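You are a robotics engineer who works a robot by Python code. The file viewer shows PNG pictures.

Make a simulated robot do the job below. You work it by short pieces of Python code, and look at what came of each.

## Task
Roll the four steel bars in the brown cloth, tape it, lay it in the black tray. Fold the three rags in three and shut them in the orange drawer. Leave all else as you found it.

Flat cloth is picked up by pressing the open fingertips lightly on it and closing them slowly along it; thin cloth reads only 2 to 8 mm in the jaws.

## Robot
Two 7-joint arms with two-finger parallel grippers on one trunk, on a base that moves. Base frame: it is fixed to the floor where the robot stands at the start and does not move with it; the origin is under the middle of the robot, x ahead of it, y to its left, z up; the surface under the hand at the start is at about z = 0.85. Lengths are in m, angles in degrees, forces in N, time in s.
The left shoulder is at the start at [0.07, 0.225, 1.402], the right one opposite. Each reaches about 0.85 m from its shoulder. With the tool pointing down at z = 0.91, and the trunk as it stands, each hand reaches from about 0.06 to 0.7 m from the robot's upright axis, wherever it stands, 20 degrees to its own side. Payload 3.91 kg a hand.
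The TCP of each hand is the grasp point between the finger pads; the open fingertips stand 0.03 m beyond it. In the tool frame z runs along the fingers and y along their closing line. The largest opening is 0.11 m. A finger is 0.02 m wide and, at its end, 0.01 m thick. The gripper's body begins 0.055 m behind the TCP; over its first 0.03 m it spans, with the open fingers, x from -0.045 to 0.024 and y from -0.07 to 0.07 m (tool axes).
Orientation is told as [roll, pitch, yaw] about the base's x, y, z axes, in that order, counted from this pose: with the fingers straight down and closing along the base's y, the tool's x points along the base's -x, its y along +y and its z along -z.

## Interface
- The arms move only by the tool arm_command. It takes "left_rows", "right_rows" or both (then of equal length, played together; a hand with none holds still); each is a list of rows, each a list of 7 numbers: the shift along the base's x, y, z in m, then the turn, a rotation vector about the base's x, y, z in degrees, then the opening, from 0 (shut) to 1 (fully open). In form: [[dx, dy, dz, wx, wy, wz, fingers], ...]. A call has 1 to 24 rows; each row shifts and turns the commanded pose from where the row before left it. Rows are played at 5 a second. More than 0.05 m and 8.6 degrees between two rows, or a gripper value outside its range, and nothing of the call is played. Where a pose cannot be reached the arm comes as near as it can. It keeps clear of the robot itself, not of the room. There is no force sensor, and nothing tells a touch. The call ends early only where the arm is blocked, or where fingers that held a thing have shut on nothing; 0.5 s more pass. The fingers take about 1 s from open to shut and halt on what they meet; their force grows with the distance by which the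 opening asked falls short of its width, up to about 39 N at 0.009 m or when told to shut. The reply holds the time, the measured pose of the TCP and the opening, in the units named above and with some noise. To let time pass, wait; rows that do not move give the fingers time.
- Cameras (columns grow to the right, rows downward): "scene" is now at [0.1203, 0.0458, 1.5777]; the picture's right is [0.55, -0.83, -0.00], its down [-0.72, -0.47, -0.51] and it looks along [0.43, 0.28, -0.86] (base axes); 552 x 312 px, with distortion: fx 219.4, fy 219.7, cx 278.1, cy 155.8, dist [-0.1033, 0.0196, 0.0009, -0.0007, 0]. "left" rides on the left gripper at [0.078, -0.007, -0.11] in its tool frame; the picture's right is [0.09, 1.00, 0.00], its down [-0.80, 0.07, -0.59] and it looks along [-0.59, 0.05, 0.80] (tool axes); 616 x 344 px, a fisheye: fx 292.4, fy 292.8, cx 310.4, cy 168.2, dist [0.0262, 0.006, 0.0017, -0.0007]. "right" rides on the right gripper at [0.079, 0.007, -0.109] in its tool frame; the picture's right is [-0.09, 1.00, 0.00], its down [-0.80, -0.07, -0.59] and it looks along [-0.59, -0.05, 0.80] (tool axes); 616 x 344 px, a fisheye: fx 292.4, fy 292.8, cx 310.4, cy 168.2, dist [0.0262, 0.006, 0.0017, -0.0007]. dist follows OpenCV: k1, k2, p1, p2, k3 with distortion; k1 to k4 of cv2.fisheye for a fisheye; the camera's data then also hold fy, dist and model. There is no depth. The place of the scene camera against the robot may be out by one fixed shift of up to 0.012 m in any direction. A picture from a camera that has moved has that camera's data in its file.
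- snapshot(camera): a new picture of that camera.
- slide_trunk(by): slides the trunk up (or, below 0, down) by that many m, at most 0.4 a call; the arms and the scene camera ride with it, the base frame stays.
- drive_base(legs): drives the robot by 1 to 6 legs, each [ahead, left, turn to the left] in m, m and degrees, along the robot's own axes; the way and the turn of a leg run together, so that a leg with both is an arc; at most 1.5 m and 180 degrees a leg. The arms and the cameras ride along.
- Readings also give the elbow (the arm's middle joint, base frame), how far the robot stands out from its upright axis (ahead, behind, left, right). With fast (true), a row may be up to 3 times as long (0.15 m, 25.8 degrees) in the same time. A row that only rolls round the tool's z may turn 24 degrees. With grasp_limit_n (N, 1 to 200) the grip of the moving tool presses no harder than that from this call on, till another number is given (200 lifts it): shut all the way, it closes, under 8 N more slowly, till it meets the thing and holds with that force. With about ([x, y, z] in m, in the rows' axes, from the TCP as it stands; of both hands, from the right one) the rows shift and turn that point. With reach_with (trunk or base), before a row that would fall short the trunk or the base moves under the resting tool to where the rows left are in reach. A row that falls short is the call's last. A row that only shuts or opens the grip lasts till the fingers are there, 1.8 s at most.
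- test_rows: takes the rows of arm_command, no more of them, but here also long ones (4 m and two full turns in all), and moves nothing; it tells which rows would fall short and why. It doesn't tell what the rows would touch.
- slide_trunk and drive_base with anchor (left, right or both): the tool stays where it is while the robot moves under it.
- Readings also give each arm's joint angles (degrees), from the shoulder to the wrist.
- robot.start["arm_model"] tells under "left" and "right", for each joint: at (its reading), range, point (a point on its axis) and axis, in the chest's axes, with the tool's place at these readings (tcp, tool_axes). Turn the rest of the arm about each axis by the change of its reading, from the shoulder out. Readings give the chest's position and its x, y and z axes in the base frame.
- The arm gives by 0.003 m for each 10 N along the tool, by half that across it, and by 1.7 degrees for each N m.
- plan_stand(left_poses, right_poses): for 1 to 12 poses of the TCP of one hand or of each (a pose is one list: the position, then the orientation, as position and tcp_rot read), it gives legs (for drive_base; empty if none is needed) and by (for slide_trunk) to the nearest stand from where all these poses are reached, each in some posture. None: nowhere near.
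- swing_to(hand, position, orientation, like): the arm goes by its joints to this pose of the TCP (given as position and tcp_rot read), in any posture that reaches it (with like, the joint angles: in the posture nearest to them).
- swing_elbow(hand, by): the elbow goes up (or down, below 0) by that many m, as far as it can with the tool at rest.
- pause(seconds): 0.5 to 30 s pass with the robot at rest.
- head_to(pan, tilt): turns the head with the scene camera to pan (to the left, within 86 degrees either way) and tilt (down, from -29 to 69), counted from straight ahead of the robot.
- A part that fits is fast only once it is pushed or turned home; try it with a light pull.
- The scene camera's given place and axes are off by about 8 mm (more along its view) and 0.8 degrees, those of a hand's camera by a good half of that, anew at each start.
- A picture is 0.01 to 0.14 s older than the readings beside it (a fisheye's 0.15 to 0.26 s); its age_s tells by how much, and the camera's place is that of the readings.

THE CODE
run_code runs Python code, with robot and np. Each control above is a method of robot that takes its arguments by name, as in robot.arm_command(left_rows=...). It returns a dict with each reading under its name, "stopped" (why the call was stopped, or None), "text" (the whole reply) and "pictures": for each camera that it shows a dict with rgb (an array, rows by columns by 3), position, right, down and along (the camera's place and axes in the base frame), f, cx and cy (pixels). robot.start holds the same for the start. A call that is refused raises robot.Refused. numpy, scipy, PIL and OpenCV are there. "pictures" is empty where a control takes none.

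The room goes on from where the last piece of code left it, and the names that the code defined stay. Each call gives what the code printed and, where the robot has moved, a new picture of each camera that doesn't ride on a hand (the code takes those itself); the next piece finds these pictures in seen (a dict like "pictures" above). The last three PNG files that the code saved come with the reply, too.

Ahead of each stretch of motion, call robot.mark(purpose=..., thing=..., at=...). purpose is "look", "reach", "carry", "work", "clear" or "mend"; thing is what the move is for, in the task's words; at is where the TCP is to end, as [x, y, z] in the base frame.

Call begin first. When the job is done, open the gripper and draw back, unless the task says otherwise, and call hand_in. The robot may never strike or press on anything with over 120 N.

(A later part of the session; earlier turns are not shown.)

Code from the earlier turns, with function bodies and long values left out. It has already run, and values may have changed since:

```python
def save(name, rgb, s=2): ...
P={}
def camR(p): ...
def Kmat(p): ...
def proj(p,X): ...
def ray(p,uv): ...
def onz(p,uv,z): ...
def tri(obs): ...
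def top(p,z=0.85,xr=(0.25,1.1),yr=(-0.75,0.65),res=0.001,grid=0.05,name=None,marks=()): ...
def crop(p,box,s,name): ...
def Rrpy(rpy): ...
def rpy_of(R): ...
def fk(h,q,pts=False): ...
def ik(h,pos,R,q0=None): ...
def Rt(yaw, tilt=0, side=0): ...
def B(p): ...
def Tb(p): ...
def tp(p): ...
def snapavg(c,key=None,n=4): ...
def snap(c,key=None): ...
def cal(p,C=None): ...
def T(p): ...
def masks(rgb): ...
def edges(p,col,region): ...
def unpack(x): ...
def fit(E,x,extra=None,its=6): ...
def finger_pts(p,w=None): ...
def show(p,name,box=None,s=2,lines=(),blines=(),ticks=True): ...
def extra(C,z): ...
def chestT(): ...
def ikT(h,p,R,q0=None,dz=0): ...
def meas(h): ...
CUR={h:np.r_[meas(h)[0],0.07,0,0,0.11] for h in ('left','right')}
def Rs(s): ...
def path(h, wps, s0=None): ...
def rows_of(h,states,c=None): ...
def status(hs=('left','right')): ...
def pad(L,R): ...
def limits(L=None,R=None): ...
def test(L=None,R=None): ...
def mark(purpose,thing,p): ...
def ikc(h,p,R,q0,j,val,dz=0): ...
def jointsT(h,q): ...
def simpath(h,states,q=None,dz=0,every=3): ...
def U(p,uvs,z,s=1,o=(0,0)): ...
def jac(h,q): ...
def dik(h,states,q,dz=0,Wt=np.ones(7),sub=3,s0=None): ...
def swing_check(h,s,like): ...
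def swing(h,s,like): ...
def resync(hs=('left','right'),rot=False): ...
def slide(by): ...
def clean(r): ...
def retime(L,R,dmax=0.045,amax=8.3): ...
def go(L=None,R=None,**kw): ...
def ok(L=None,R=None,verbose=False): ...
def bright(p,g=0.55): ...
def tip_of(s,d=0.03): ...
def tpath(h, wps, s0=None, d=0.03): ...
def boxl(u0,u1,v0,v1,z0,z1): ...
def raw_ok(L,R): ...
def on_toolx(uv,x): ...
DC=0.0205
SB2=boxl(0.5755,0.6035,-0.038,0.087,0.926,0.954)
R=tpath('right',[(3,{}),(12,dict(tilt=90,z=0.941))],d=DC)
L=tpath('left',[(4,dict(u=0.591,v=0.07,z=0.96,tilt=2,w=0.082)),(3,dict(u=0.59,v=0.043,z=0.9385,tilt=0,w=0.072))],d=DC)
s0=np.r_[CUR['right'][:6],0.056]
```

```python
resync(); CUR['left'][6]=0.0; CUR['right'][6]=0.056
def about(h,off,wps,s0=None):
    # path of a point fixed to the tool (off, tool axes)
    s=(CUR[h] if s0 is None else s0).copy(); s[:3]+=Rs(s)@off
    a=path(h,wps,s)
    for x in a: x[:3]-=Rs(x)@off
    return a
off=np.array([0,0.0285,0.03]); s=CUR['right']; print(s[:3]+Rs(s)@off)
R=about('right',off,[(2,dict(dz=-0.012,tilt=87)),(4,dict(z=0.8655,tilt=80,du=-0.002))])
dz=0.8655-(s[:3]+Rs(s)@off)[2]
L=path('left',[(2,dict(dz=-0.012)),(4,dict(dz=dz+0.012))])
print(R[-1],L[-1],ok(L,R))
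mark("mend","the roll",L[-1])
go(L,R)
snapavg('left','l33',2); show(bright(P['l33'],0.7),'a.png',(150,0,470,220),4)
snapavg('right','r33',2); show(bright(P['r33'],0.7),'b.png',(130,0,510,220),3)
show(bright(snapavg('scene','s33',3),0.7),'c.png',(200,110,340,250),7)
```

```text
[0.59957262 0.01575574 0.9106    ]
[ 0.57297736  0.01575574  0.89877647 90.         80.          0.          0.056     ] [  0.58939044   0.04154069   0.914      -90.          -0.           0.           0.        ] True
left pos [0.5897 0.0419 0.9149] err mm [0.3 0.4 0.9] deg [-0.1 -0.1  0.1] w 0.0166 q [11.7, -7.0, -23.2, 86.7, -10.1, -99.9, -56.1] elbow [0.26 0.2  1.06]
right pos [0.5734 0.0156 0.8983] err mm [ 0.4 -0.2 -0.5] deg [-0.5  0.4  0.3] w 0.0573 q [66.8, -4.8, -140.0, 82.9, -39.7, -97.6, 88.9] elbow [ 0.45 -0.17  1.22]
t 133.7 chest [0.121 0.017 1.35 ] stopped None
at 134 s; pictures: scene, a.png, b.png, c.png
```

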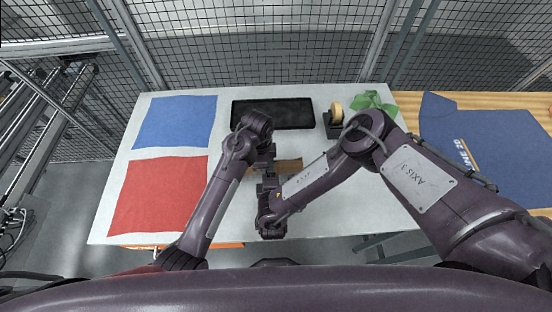

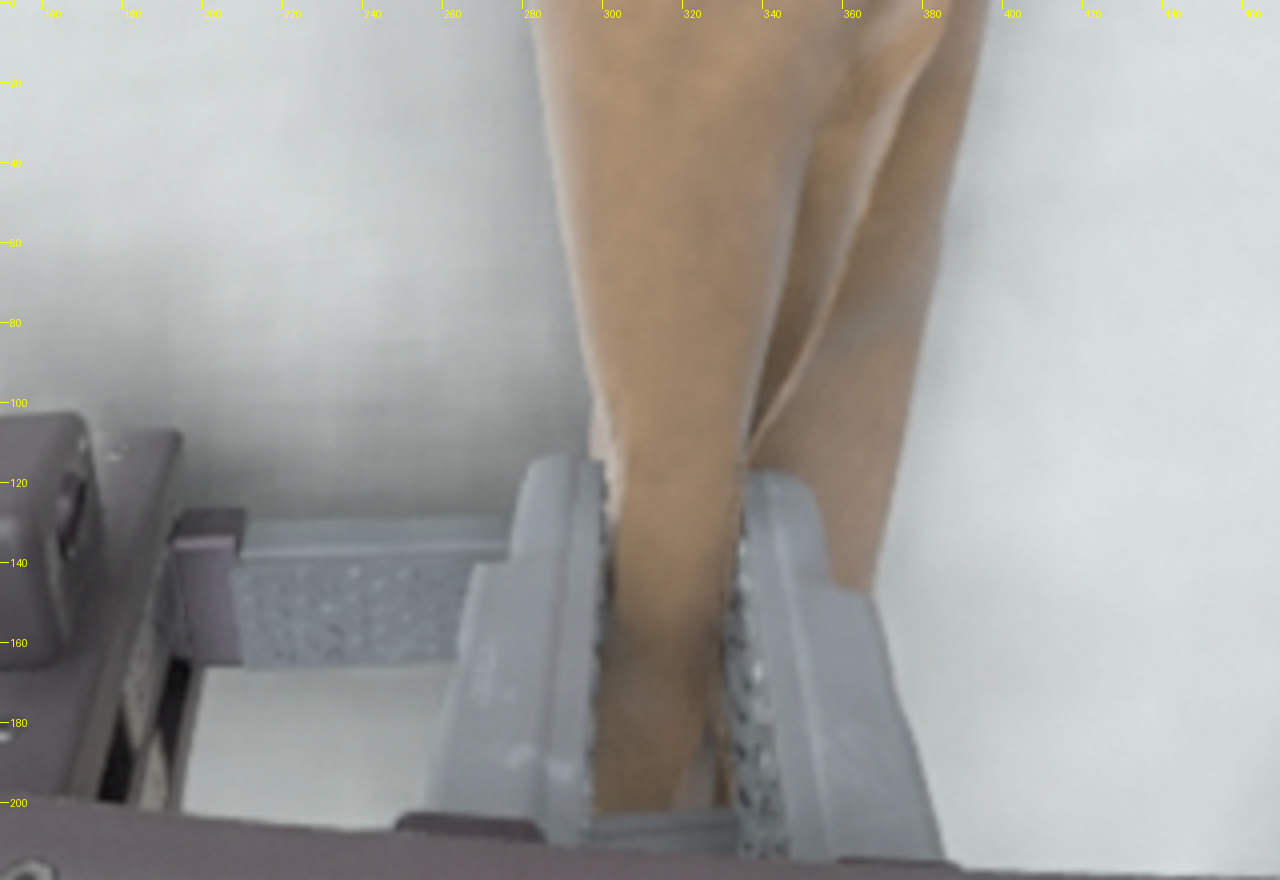

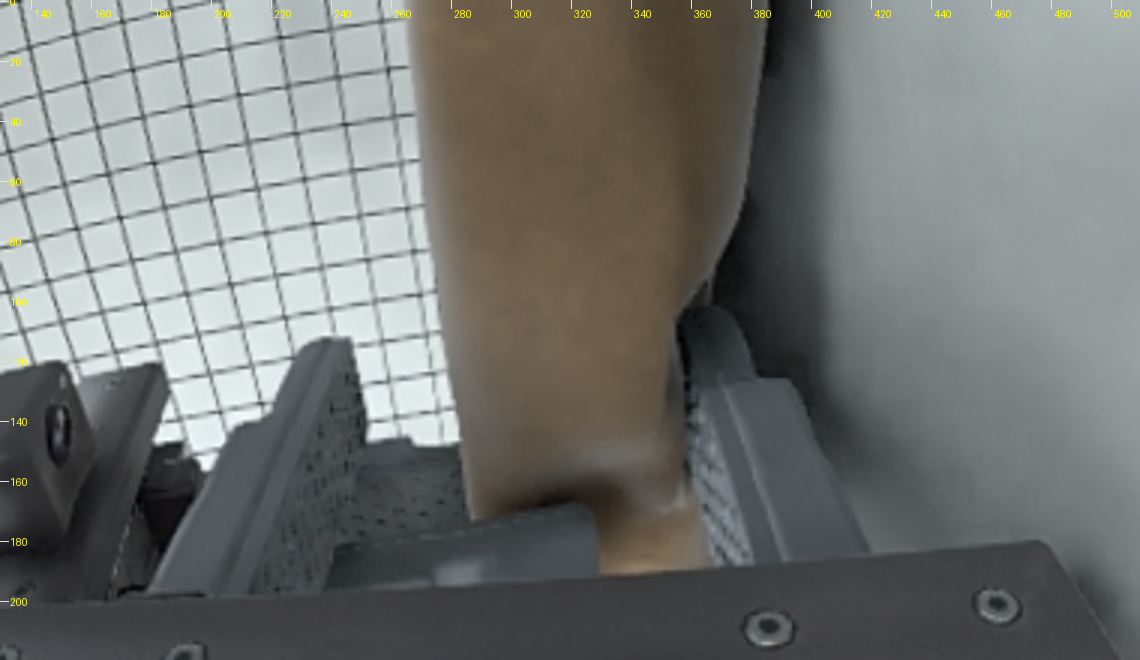

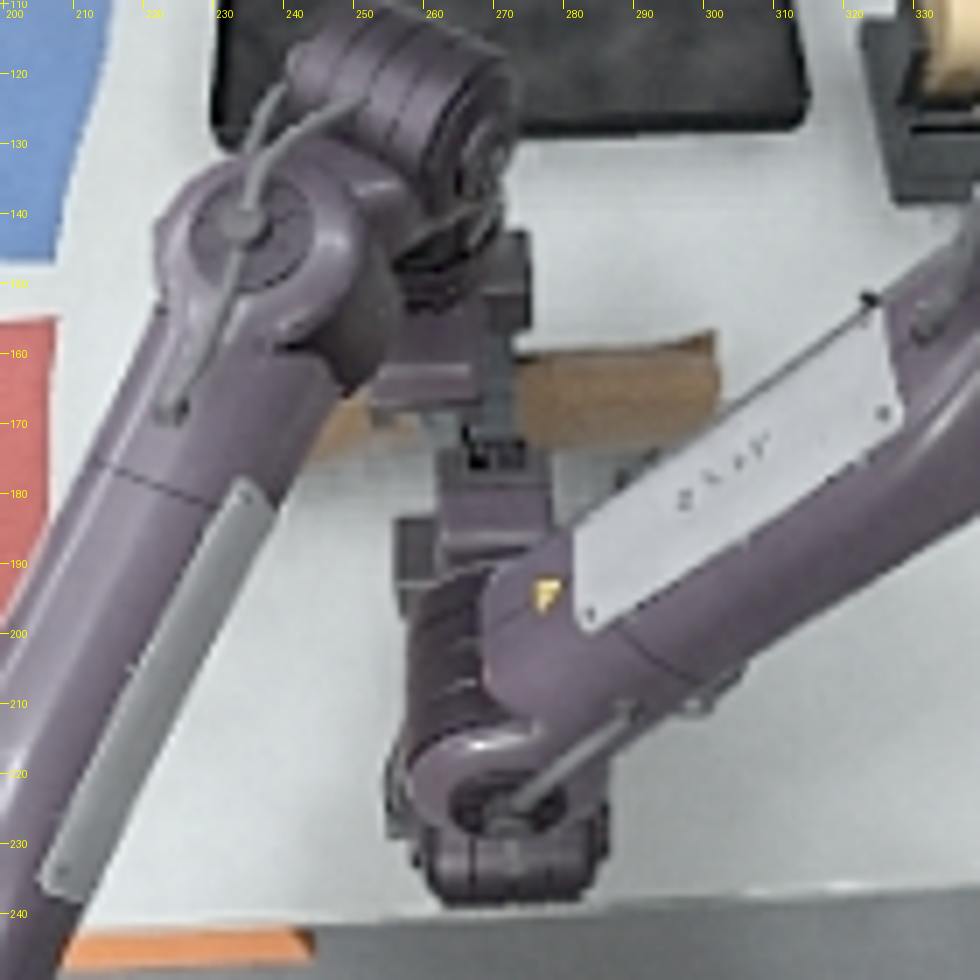

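```python
R=tpath('right',[(3,dict(u=0.545,z=0.903)),(3,dict(u=0.535,v=-0.06,tilt=62,z=0.935)),(4,dict(u=0.57,v=-0.15,tilt=45,z=0.97)),(3,dict(u=0.63,v=-0.225,z=0.985,tilt=36,w=0.04))],d=DC)
L=path('left',[(2,{}),(3,dict(dz=-0.009))])
print(tip_of(CUR['right'],DC),ok(L,R))
mark("clear","the roll",R[-1])
go(L,R)
snapavg('left','l34',2); show(bright(P['l34'],0.7),'a.png',(150,0,470,220),4)
snapavg('right','r34',2); show(bright(P['r34'],0.7),'b.png')
show(bright(snapavg('scene','s34',3),0.7),'c.png',(200,110,340,250),7)
```

```text
[ 0.59316592  0.01575574  0.89521668 90.         80.          0.          0.056     ] True
left pos [0.589  0.0409 0.9055] err mm [-0.4 -0.7  0.5] deg [-0.1 -0.1 -0. ] w 0.0163 q [11.5, -6.7, -23.2, 85.6, -10.2, -98.6, -56.0] elbow [0.26 0.2  1.06]
right pos [ 0.618  -0.2259  1.0029] err mm [ 0.  -0.9  1.3] deg [0.2 0.2 0.5] w 0.0403 q [106.5, 57.3, -137.0, 118.7, -32.2, -35.3, 46.0] elbow [ 0.36 -0.45  1.38]
t 137.4 chest [0.121 0.015 1.349] stopped None
at 137 s; pictures: scene, a.png, b.png, c.png
```

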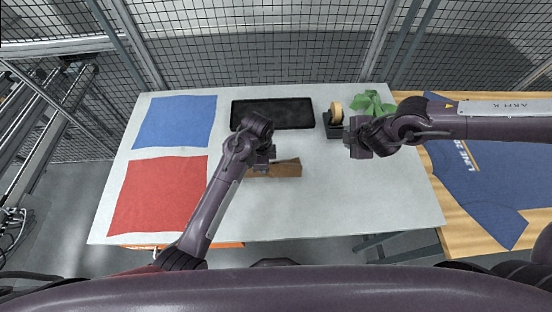

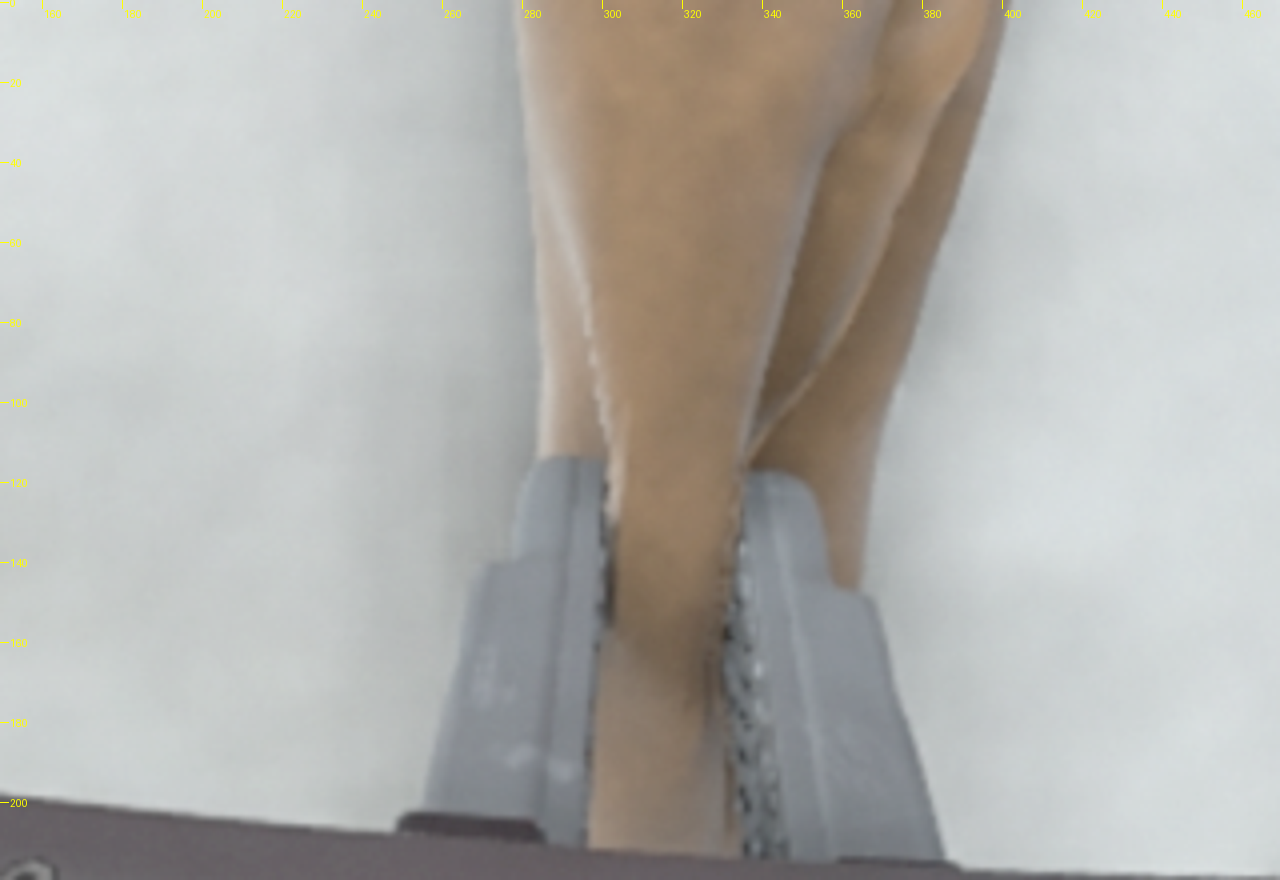

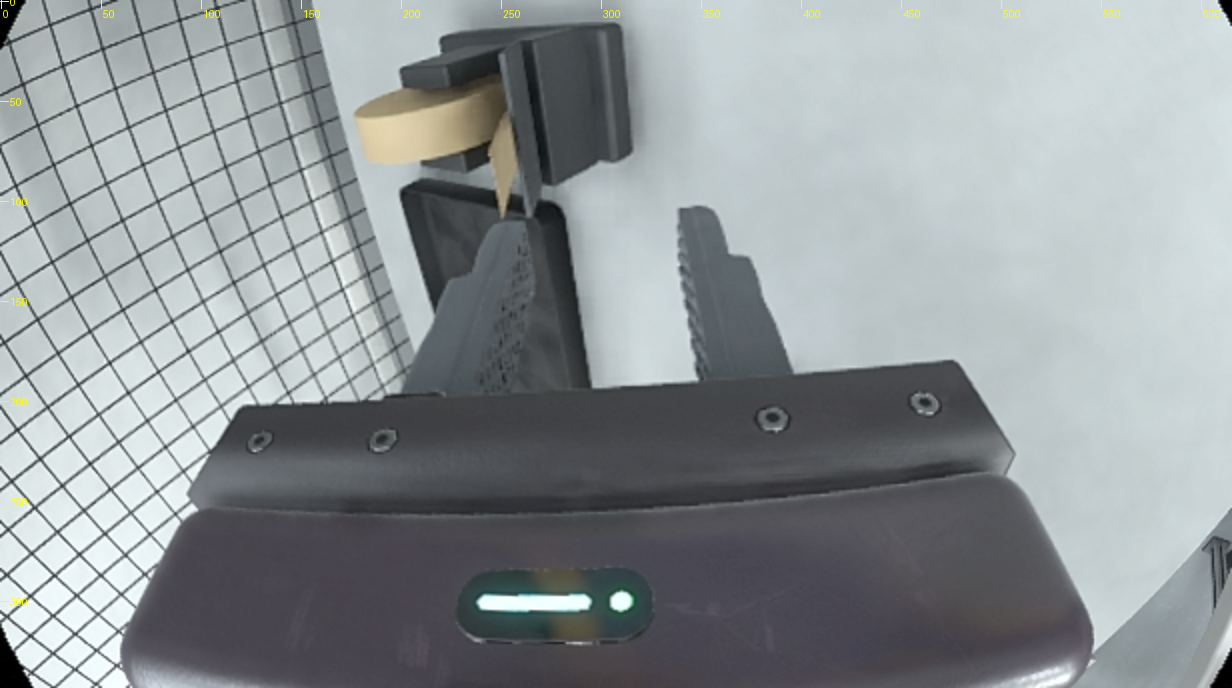

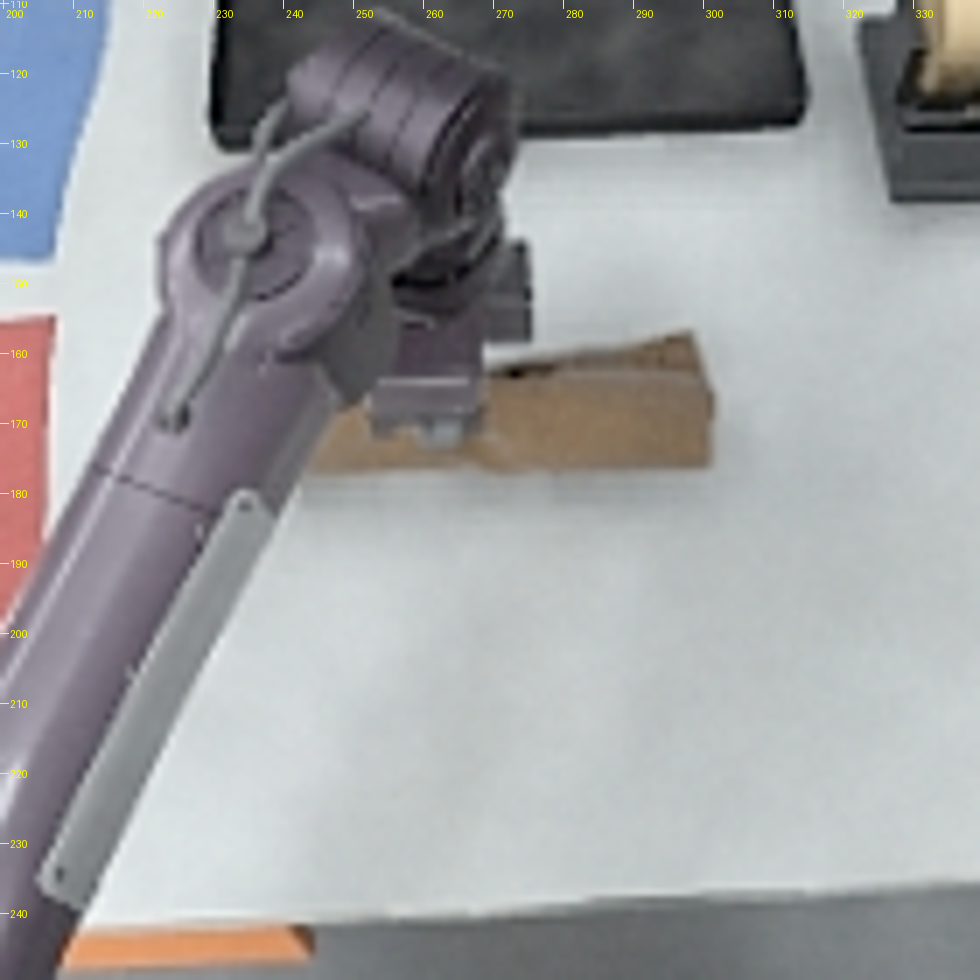

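```python
snapavg('right','r34',6)
show(bright(P['r34'],0.6),'b.png',(165,0,325,125),9)
show(bright(P['s9'],0.6),'a.png',(315,95,360,145),20)
show(bright(P['scene'],0.6),'c.png',(435,170,495,225),16)
```

```text
at 137 s; pictures: b.png, a.png, c.png
```

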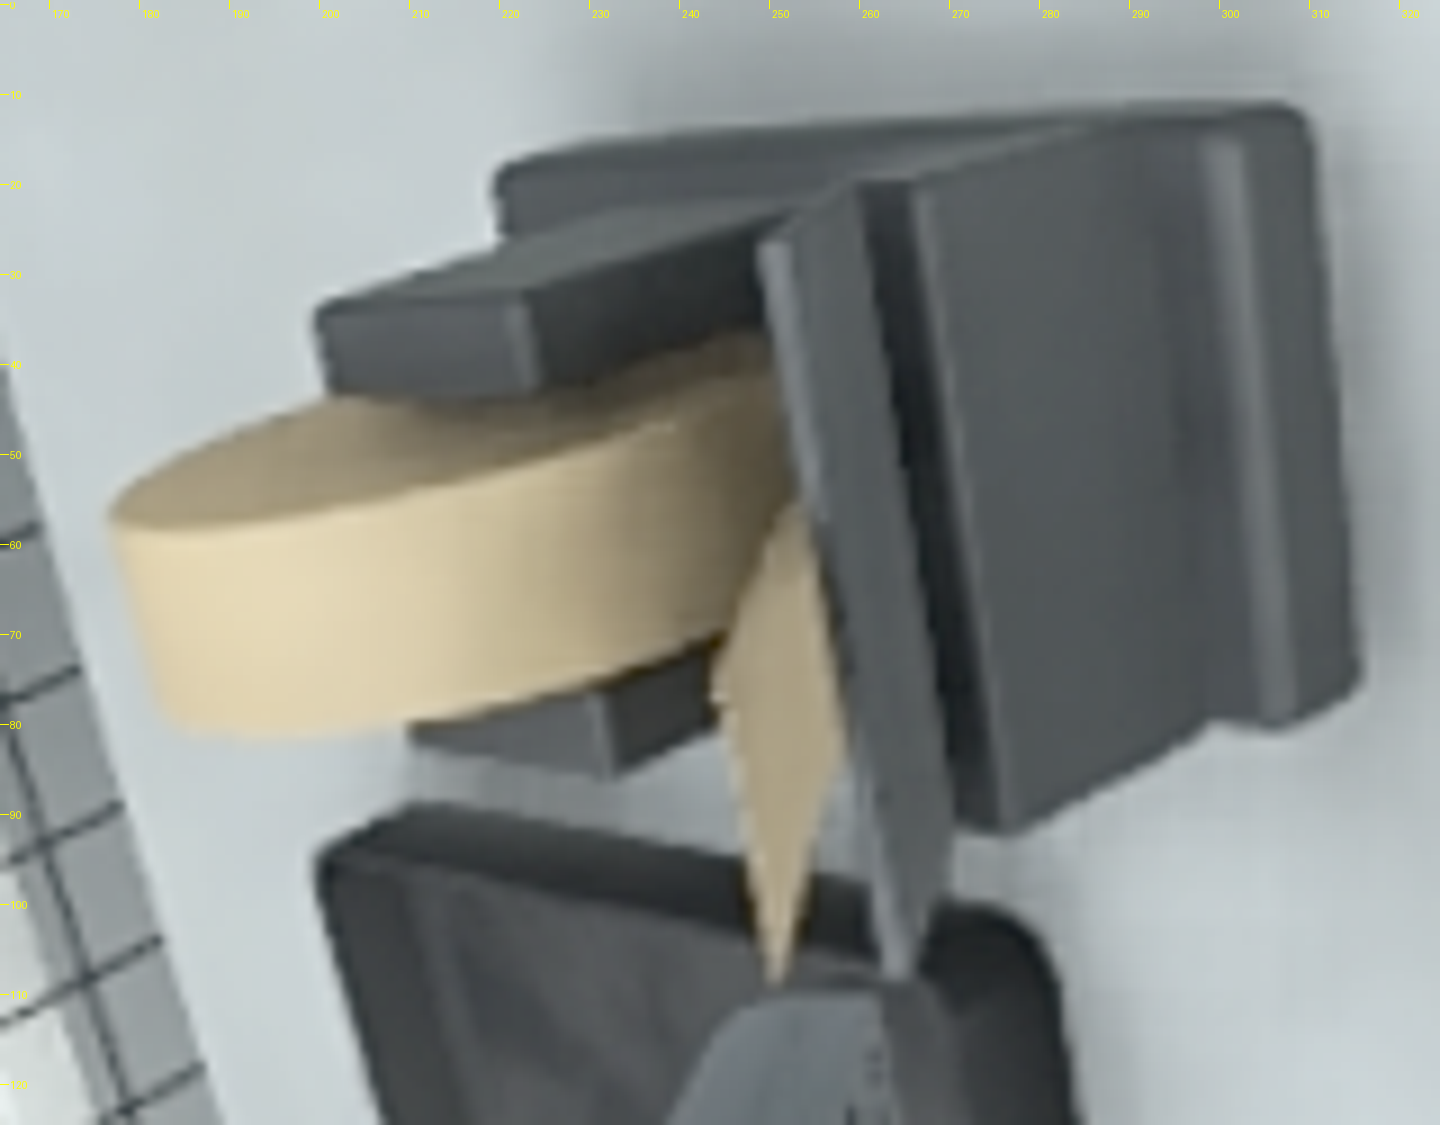

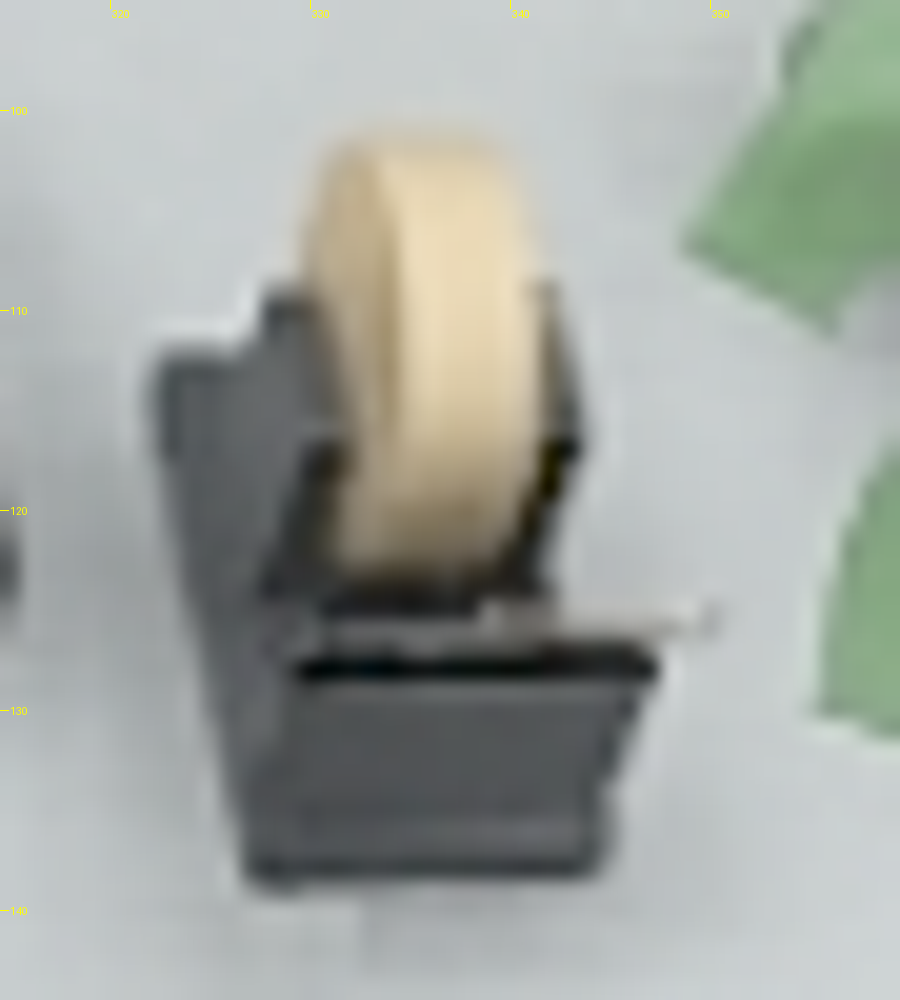

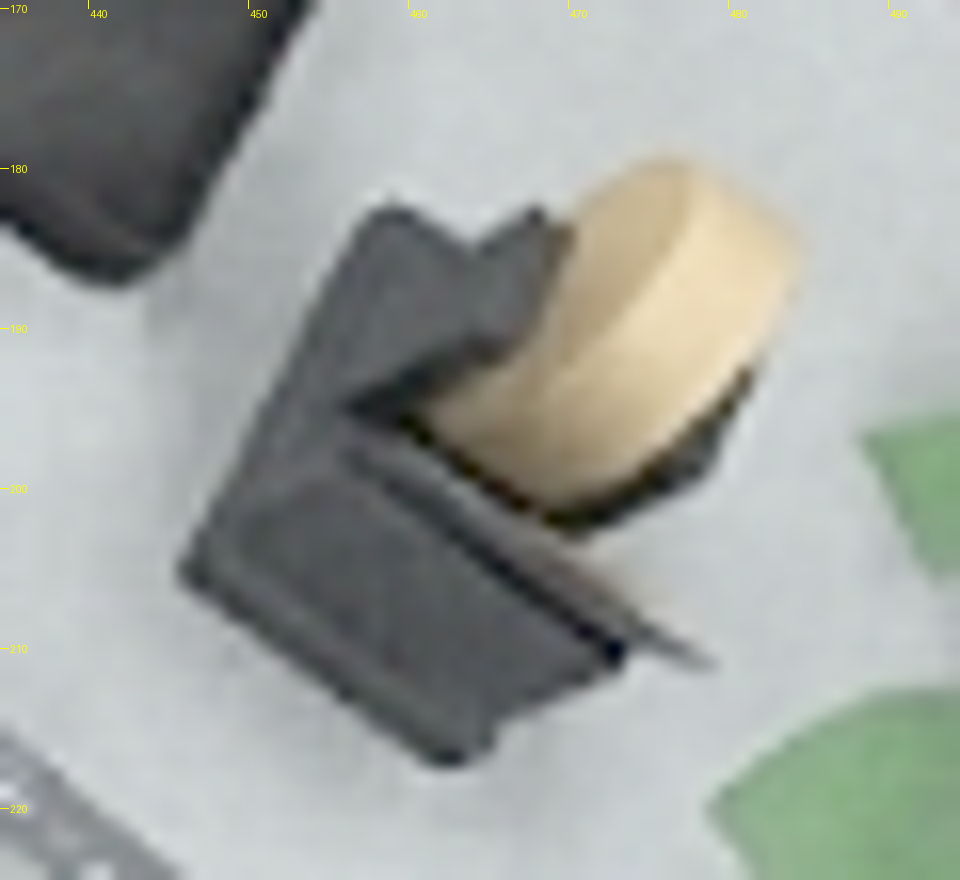

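```python
def tr3(*obs):
    X,e=tri([(T(P[k]),uv) for k,uv in obs]); print(X.round(4),e); return X
print('plate top left'); a=tr3(('r34',(264,107)),('r23',(84,56)),('r6',(46.5,183)),('r5',(25,183)))
print('post top left'); tr3(('r34',(276,91)),('r23',(100,46)),('r6',(71,142)),('r5',(52,144)))
print('plate top right'); b=tr3(('r34',(250,27)),('s9',(350,125.5)),('scene',(479,211)))
print('tab top left'); tr3(('r34',(251,109)),('r23',(61.5,15.5)))
print('tab base left'); tr3(('r34',(258,83)),('r23',(72,19)))
print('base near left'); tr3(('r34',(315,76)),('r23',(147,26)),('r6',(134,91)))
print('base near right',U(P['r34'],[(310,13)],0.8475).round(4))
q=T(P['r34'])
def onv(uv,v):
    r=ray(q,uv)[0]; return (q['position']+r*(v-q['position'][1])/r[1]).round(4)
vc=(a[1]+b[1])/2
for w in (0.019,0.024):
    print(w,'left edge',onv((251,109),vc+w/2),onv((258,83),vc+w/2),'right edge',onv((244,76),vc-w/2),onv((253,56),vc-w/2))
print('roll',onv((177,57),vc-0.012),onv((183,80),vc+0.012),onv((215,54),vc-0.012),onv((240,46),vc-0.012))
```

```text
plate top left
[ 0.7123 -0.2013  0.9321] [array([0.6, 0.3]), array([-0.1,  0.4]), array([-2. , -1.3]), array([0.7, 0.4])]
post top left
[ 0.7255 -0.2015  0.9007] [array([1.3, 0.6]), array([-1.1,  0.6]), array([-1.6, -1.4]), array([0.3, 0.1])]
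plate top right
[ 0.7156 -0.2691  0.9302] [array([0.2, 0.2]), array([ 0.4, -0.3]), array([-0.5, -0.1])]
tab top left
[ 0.6809 -0.2236  0.9724] [array([0.7, 0. ]), array([-1.1,  0.2])]
tab base left
[ 0.7128 -0.2235  0.9331] [array([1.1, 0.1]), array([-1.6,  0.2])]
base near left
[ 0.7132 -0.2029  0.8541] [array([1.1, 0.2]), array([-1.,  0.]), array([-0.6,  0.1])]
base near right [[ 0.7189 -0.267   0.8475]]
0.019 left edge [ 0.6777 -0.2257  0.9757] [ 0.7091 -0.2257  0.9375] right edge [ 0.6871 -0.2447  0.9683] [ 0.7201 -0.2447  0.9281]
0.024 left edge [ 0.6821 -0.2232  0.972 ] [ 0.7147 -0.2232  0.9325] right edge [ 0.6807 -0.2472  0.9736] [ 0.7122 -0.2472  0.9352]
roll [ 0.8097 -0.2472  0.9476] [ 0.8076 -0.2232  0.9489] [ 0.7612 -0.2472  0.9356] [ 0.7565 -0.2472  0.9094]
at 137 s; pictures: none, as the robot has not moved
```

```python
mark("carry","the roll",[0.589,0.041,0.8955])
go(path('left',[(3,dict(z=0.8950))]))
mark("clear","the roll",[0.60,0.10,0.95])
go(path('left',[(1,dict(w=0.028))]),quiet=True)
go(path('left',[(2,dict(z=0.92,w=0.034)),(3,dict(z=0.945,v=0.085,u=0.595))]))
snapavg('left','l35',3); show(bright(P['l35'],0.7),'a.png',(200,0,430,220),5)
show(bright(snapavg('scene','s35',4),0.7),'c.png',(215,140,325,200),12)
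```

```text
left pos [0.5895 0.0406 0.9004] err mm [ 0.1 -0.9  5.4] deg [ 0.  -0.2  0.1] w 0.0163 q [11.8, -6.6, -23.3, 84.5, -10.2, -97.6, -55.8] elbow [0.26 0.2  1.06]
t 138.3 chest [0.119 0.015 1.349] stopped None
left pos [0.5946 0.084  0.9463] err mm [-0.4 -1.   1.3] deg [ 0.  -0.1  0.1] w 0.0344 q [10.6, -6.7, -16.6, 93.4, -12.3, -105.6, -60.7] elbow [0.26 0.2  1.06]
t 140.5 chest [0.121 0.016 1.349] stopped None
at 140 s; pictures: scene, a.png, c.png
```

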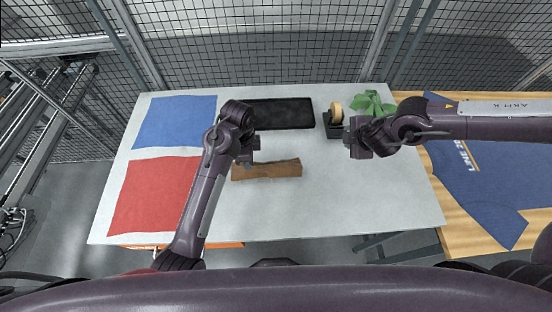

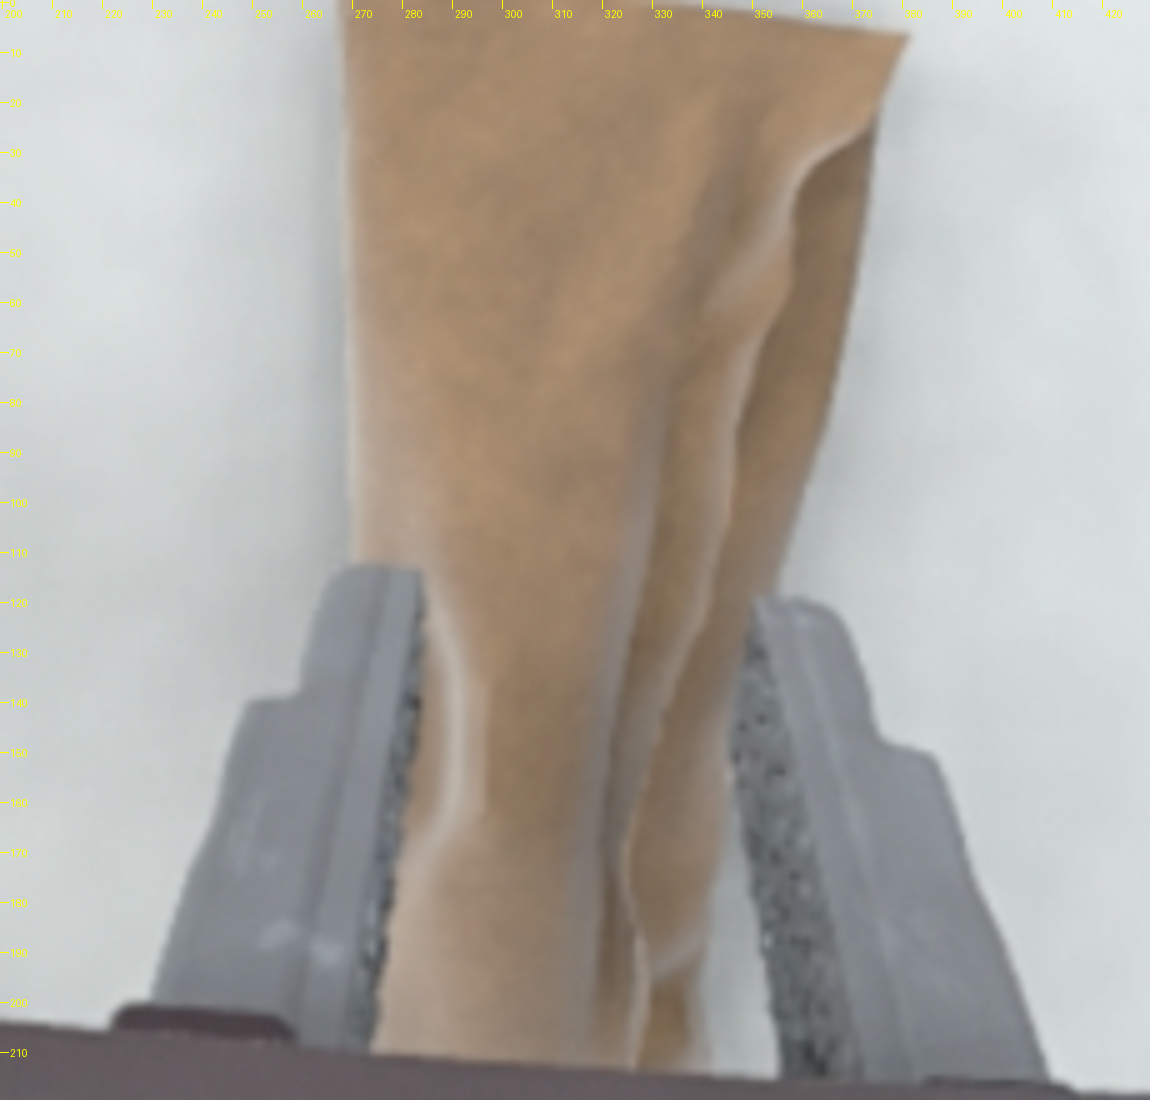

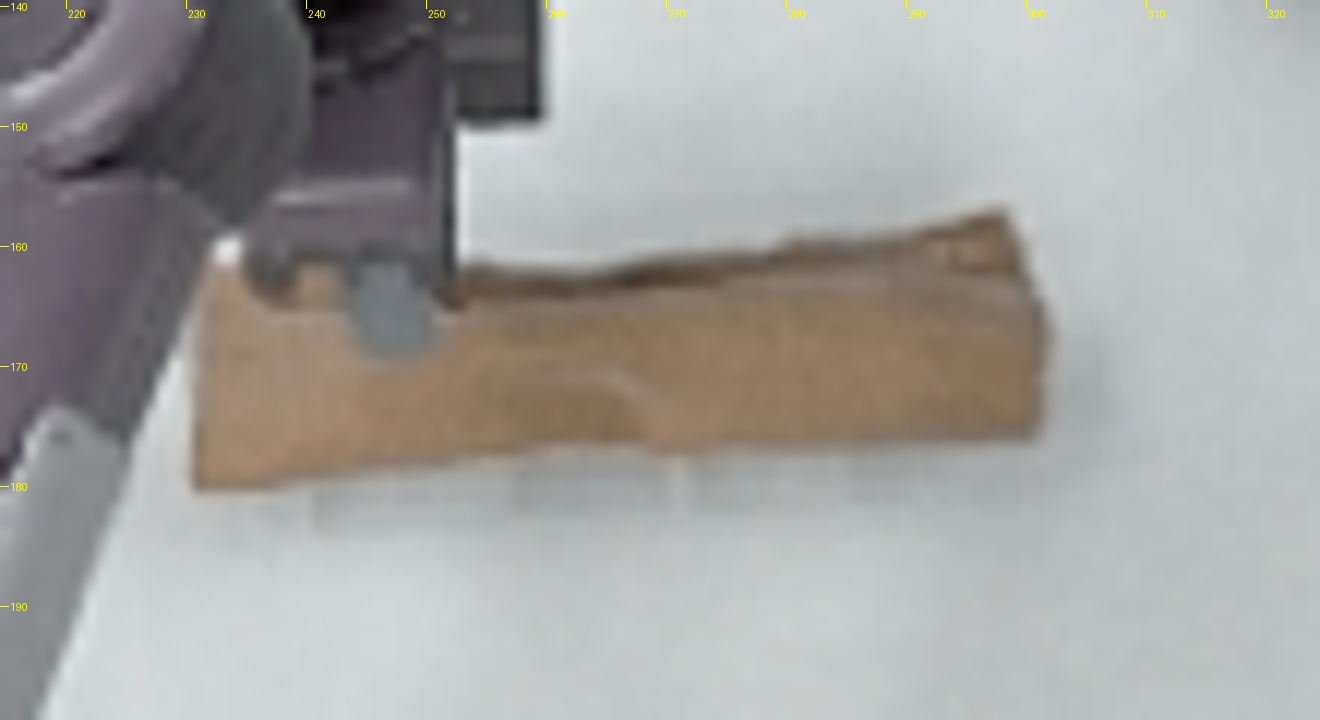

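```python
ax=np.array([0.628,0,-0.778]); te=np.array([0.6814,-0.2352,0.9728])
R=tpath('right',[(3,dict(p=te-0.012*ax,tilt=39,w=0.028)),(3,dict(p=te+0.014*ax))])
mark("reach","tape",R[-1])
go(None,R)
snapavg('right','r36',3); show(bright(P['r36'],0.6),'b.png',(190,0,400,210),5,lines=[[te+[0,-.012,0],te+[0,.012,0],te+[0,.012,0]+0.051*ax,te+[0,-.012,0]+0.051*ax,te+[0,-.012,0]]])
```

```text
right pos [ 0.6715 -0.2351  0.986 ] err mm [0.2 0.1 0.8] deg [0.2 0.7 0.4] w 0.0281 q [93.2, 56.8, -124.1, 107.3, -28.9, -33.6, 36.6] elbow [ 0.37 -0.45  1.35]
t 142.7 chest [0.121 0.015 1.349] stopped None
at 143 s; pictures: scene, b.png
```

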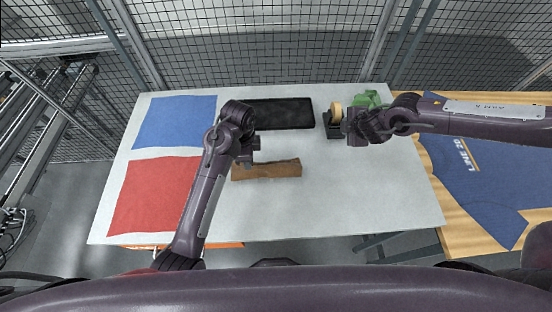

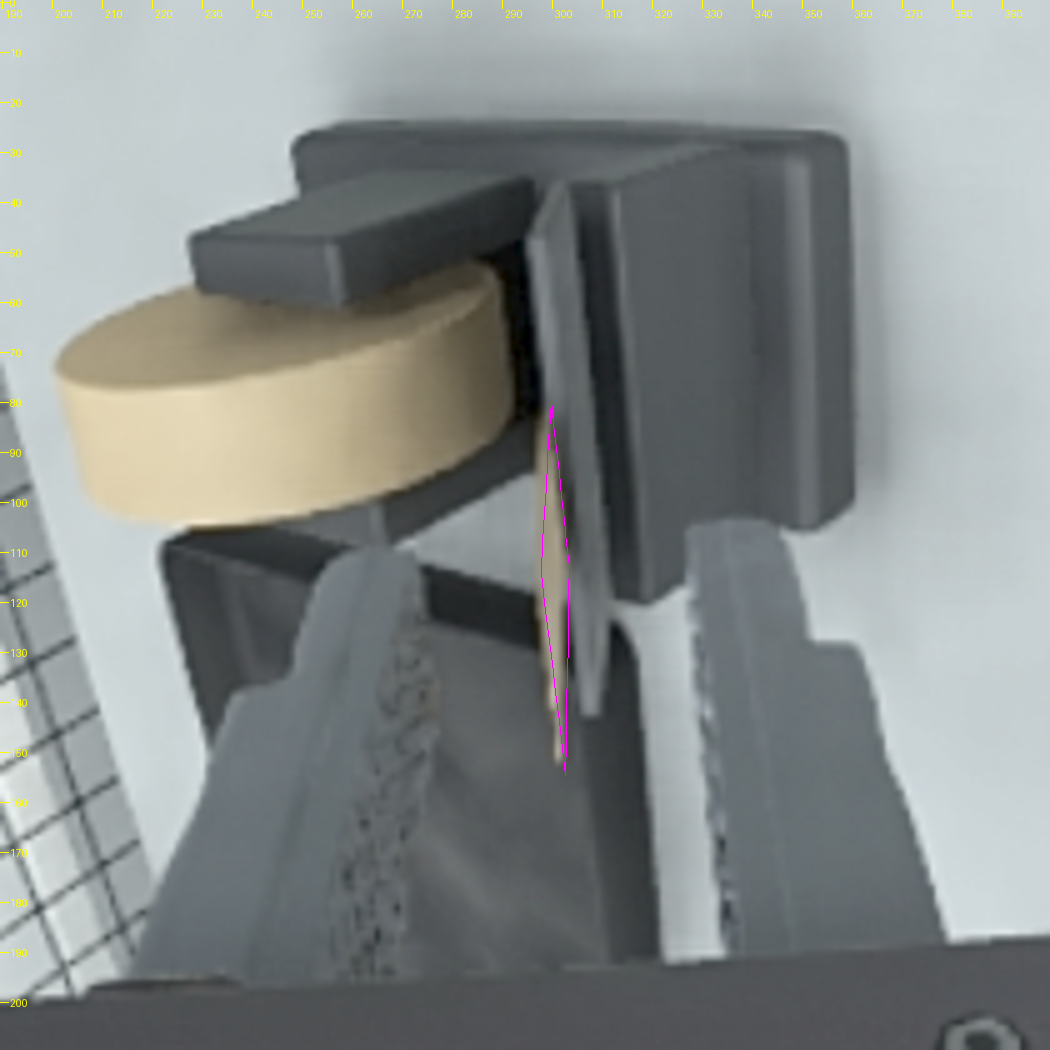

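```python
mark("work","tape",CUR['right'])
go(None,path('right',[(1,dict(w=0.0))]))
R=tpath('right',[(3,dict(p=te-0.006*ax+np.array([0.778,0,0.628])*0.003))])
go(None,R)
snapavg('right','r37',3); show(bright(P['r37'],0.6),'b.png',(190,0,400,210),5)
show(bright(snapavg('scene','s37',4),0.6),'c.png',(305,90,385,160),12)
```

```text
right pos [ 0.6714 -0.236   0.9858] err mm [ 0.1 -0.8  0.6] deg [0.3 0.2 0.4] w 0.0015 q [93.1, 57.1, -124.3, 107.4, -28.1, -34.0, 36.1] elbow [ 0.36 -0.45  1.35]
t 143.7 chest [0.121 0.015 1.349] stopped None
right pos [ 0.6611 -0.236   1.0025] err mm [ 0.  -0.8 -0.2] deg [0.1 0.5 0.3] w 0.0015 q [95.0, 59.5, -123.1, 111.1, -31.8, -34.7, 37.3] elbow [ 0.35 -0.46  1.35]
t 144.8 chest [0.121 0.015 1.349] stopped None
at 145 s; pictures: scene, b.png, c.png
```

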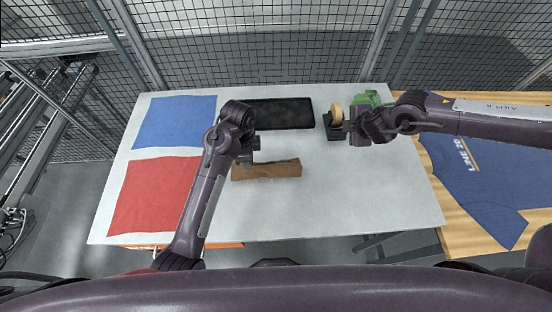

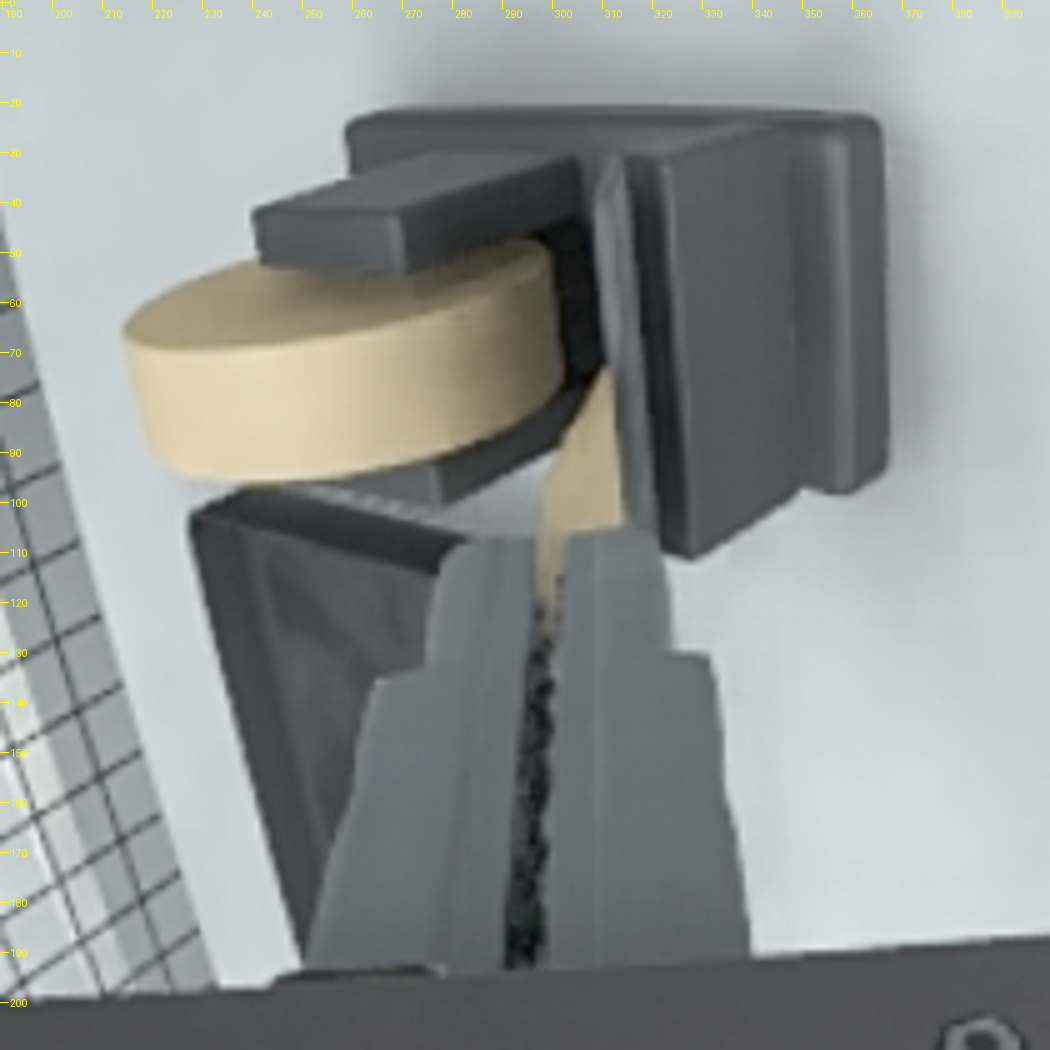

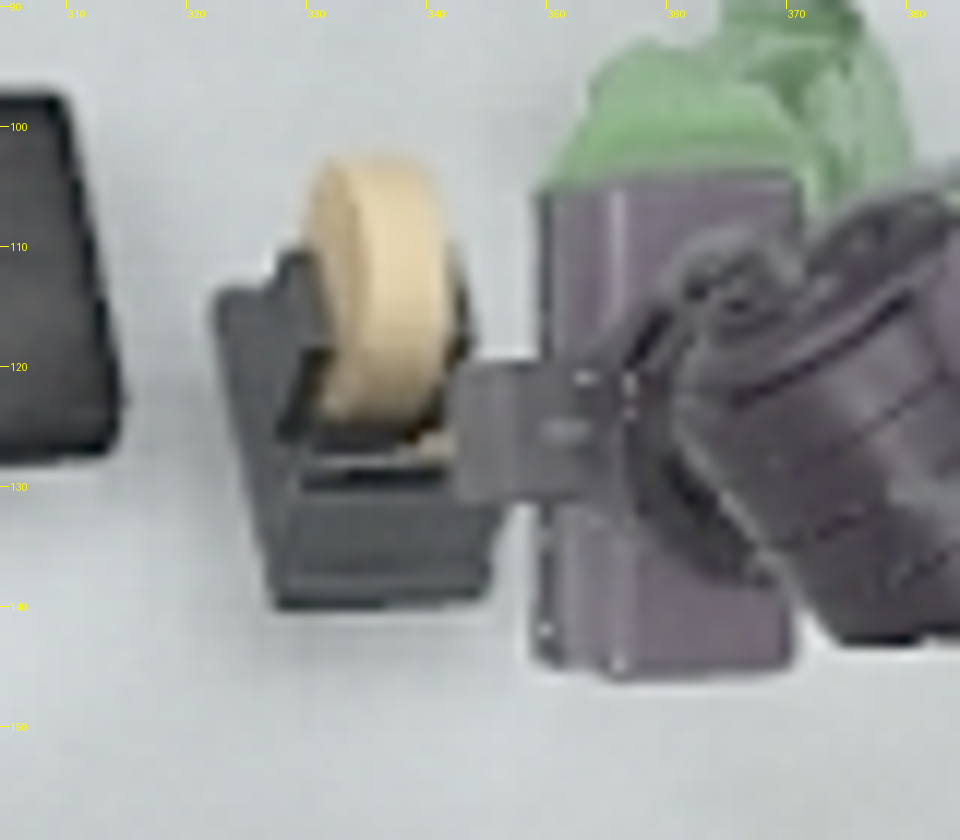

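```python
for k,pts in (('r36',[(359,28),(360,98),(248,30)]),('r37',[(366,24),(367.5,93),(258.5,26)])):
    print(k,U(P[k],pts,0.854).round(4).tolist())
q=T(P['r37'])
print('plate top right',onv((309,41),-0.269),'strip right edge',onv((311,72),-0.2472),onv((300,90),-0.2472),onv((297.5,100),-0.2472))
print('tips',tip_of(CUR['right'])[:3])
show(bright(P['r37'],0.6),'b.png',(280,50,335,150),11)
```

```text
r36 [[0.7146, -0.267, 0.854], [0.7148, -0.2038, 0.854], [0.8534, -0.261, 0.854]]
r37 [[0.7078, -0.2689, 0.854], [0.7069, -0.2037, 0.854], [0.8454, -0.2632, 0.854]]
plate top right [ 0.709 -0.269  0.931] strip right edge [ 0.7086 -0.2472  0.9323] [ 0.6931 -0.2472  0.9625] [ 0.6846 -0.2472  0.9747]
tips [ 0.679966 -0.2352    0.979352]
at 145 s; pictures: b.png
```

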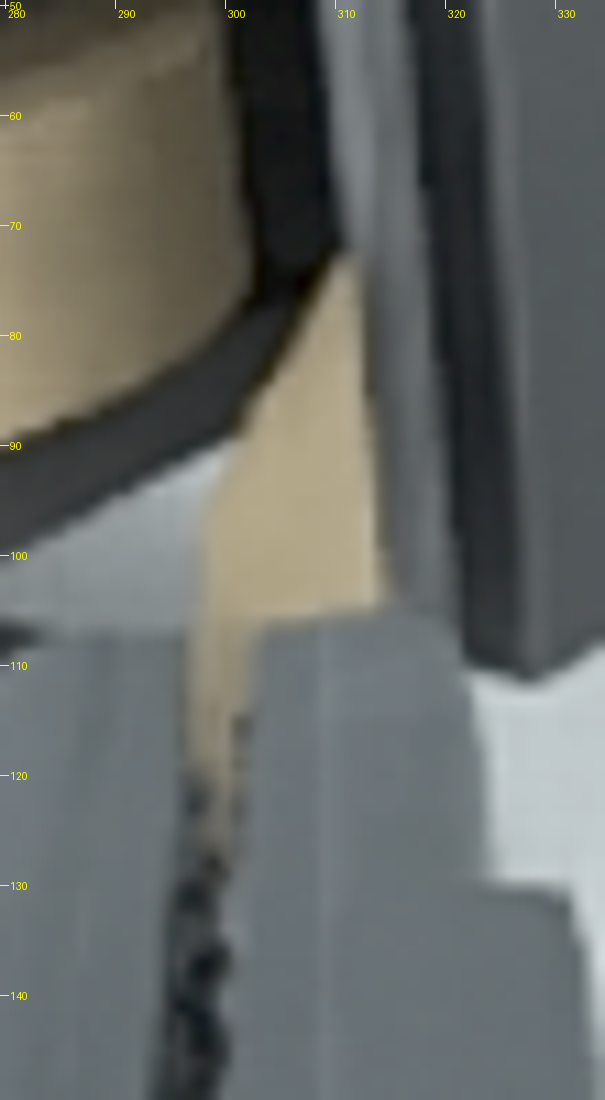

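```python
R=tpath('right',[(2,dict(u=0.684,z=0.995)),(3,dict(u=0.678,z=1.03))])
mark("work","tape",R[-1])
go(None,R)
snapavg('right','r38',3); show(bright(P['r38'],0.6),'b.png',(220,0,430,210),5)
show(bright(snapavg('scene','s38',4),0.6),'c.png',(305,90,385,160),12)
```

```text
right pos [ 0.6588 -0.2353  1.0546] err mm [-0.3 -0.1  1.3] deg [0.2 0.4 0.4] w 0.0015 q [101.9, 62.2, -120.4, 115.8, -42.0, -32.2, 42.3] elbow [ 0.34 -0.47  1.37]
t 146.3 chest [0.12  0.015 1.349] stopped None
at 146 s; pictures: scene, b.png, c.png
```

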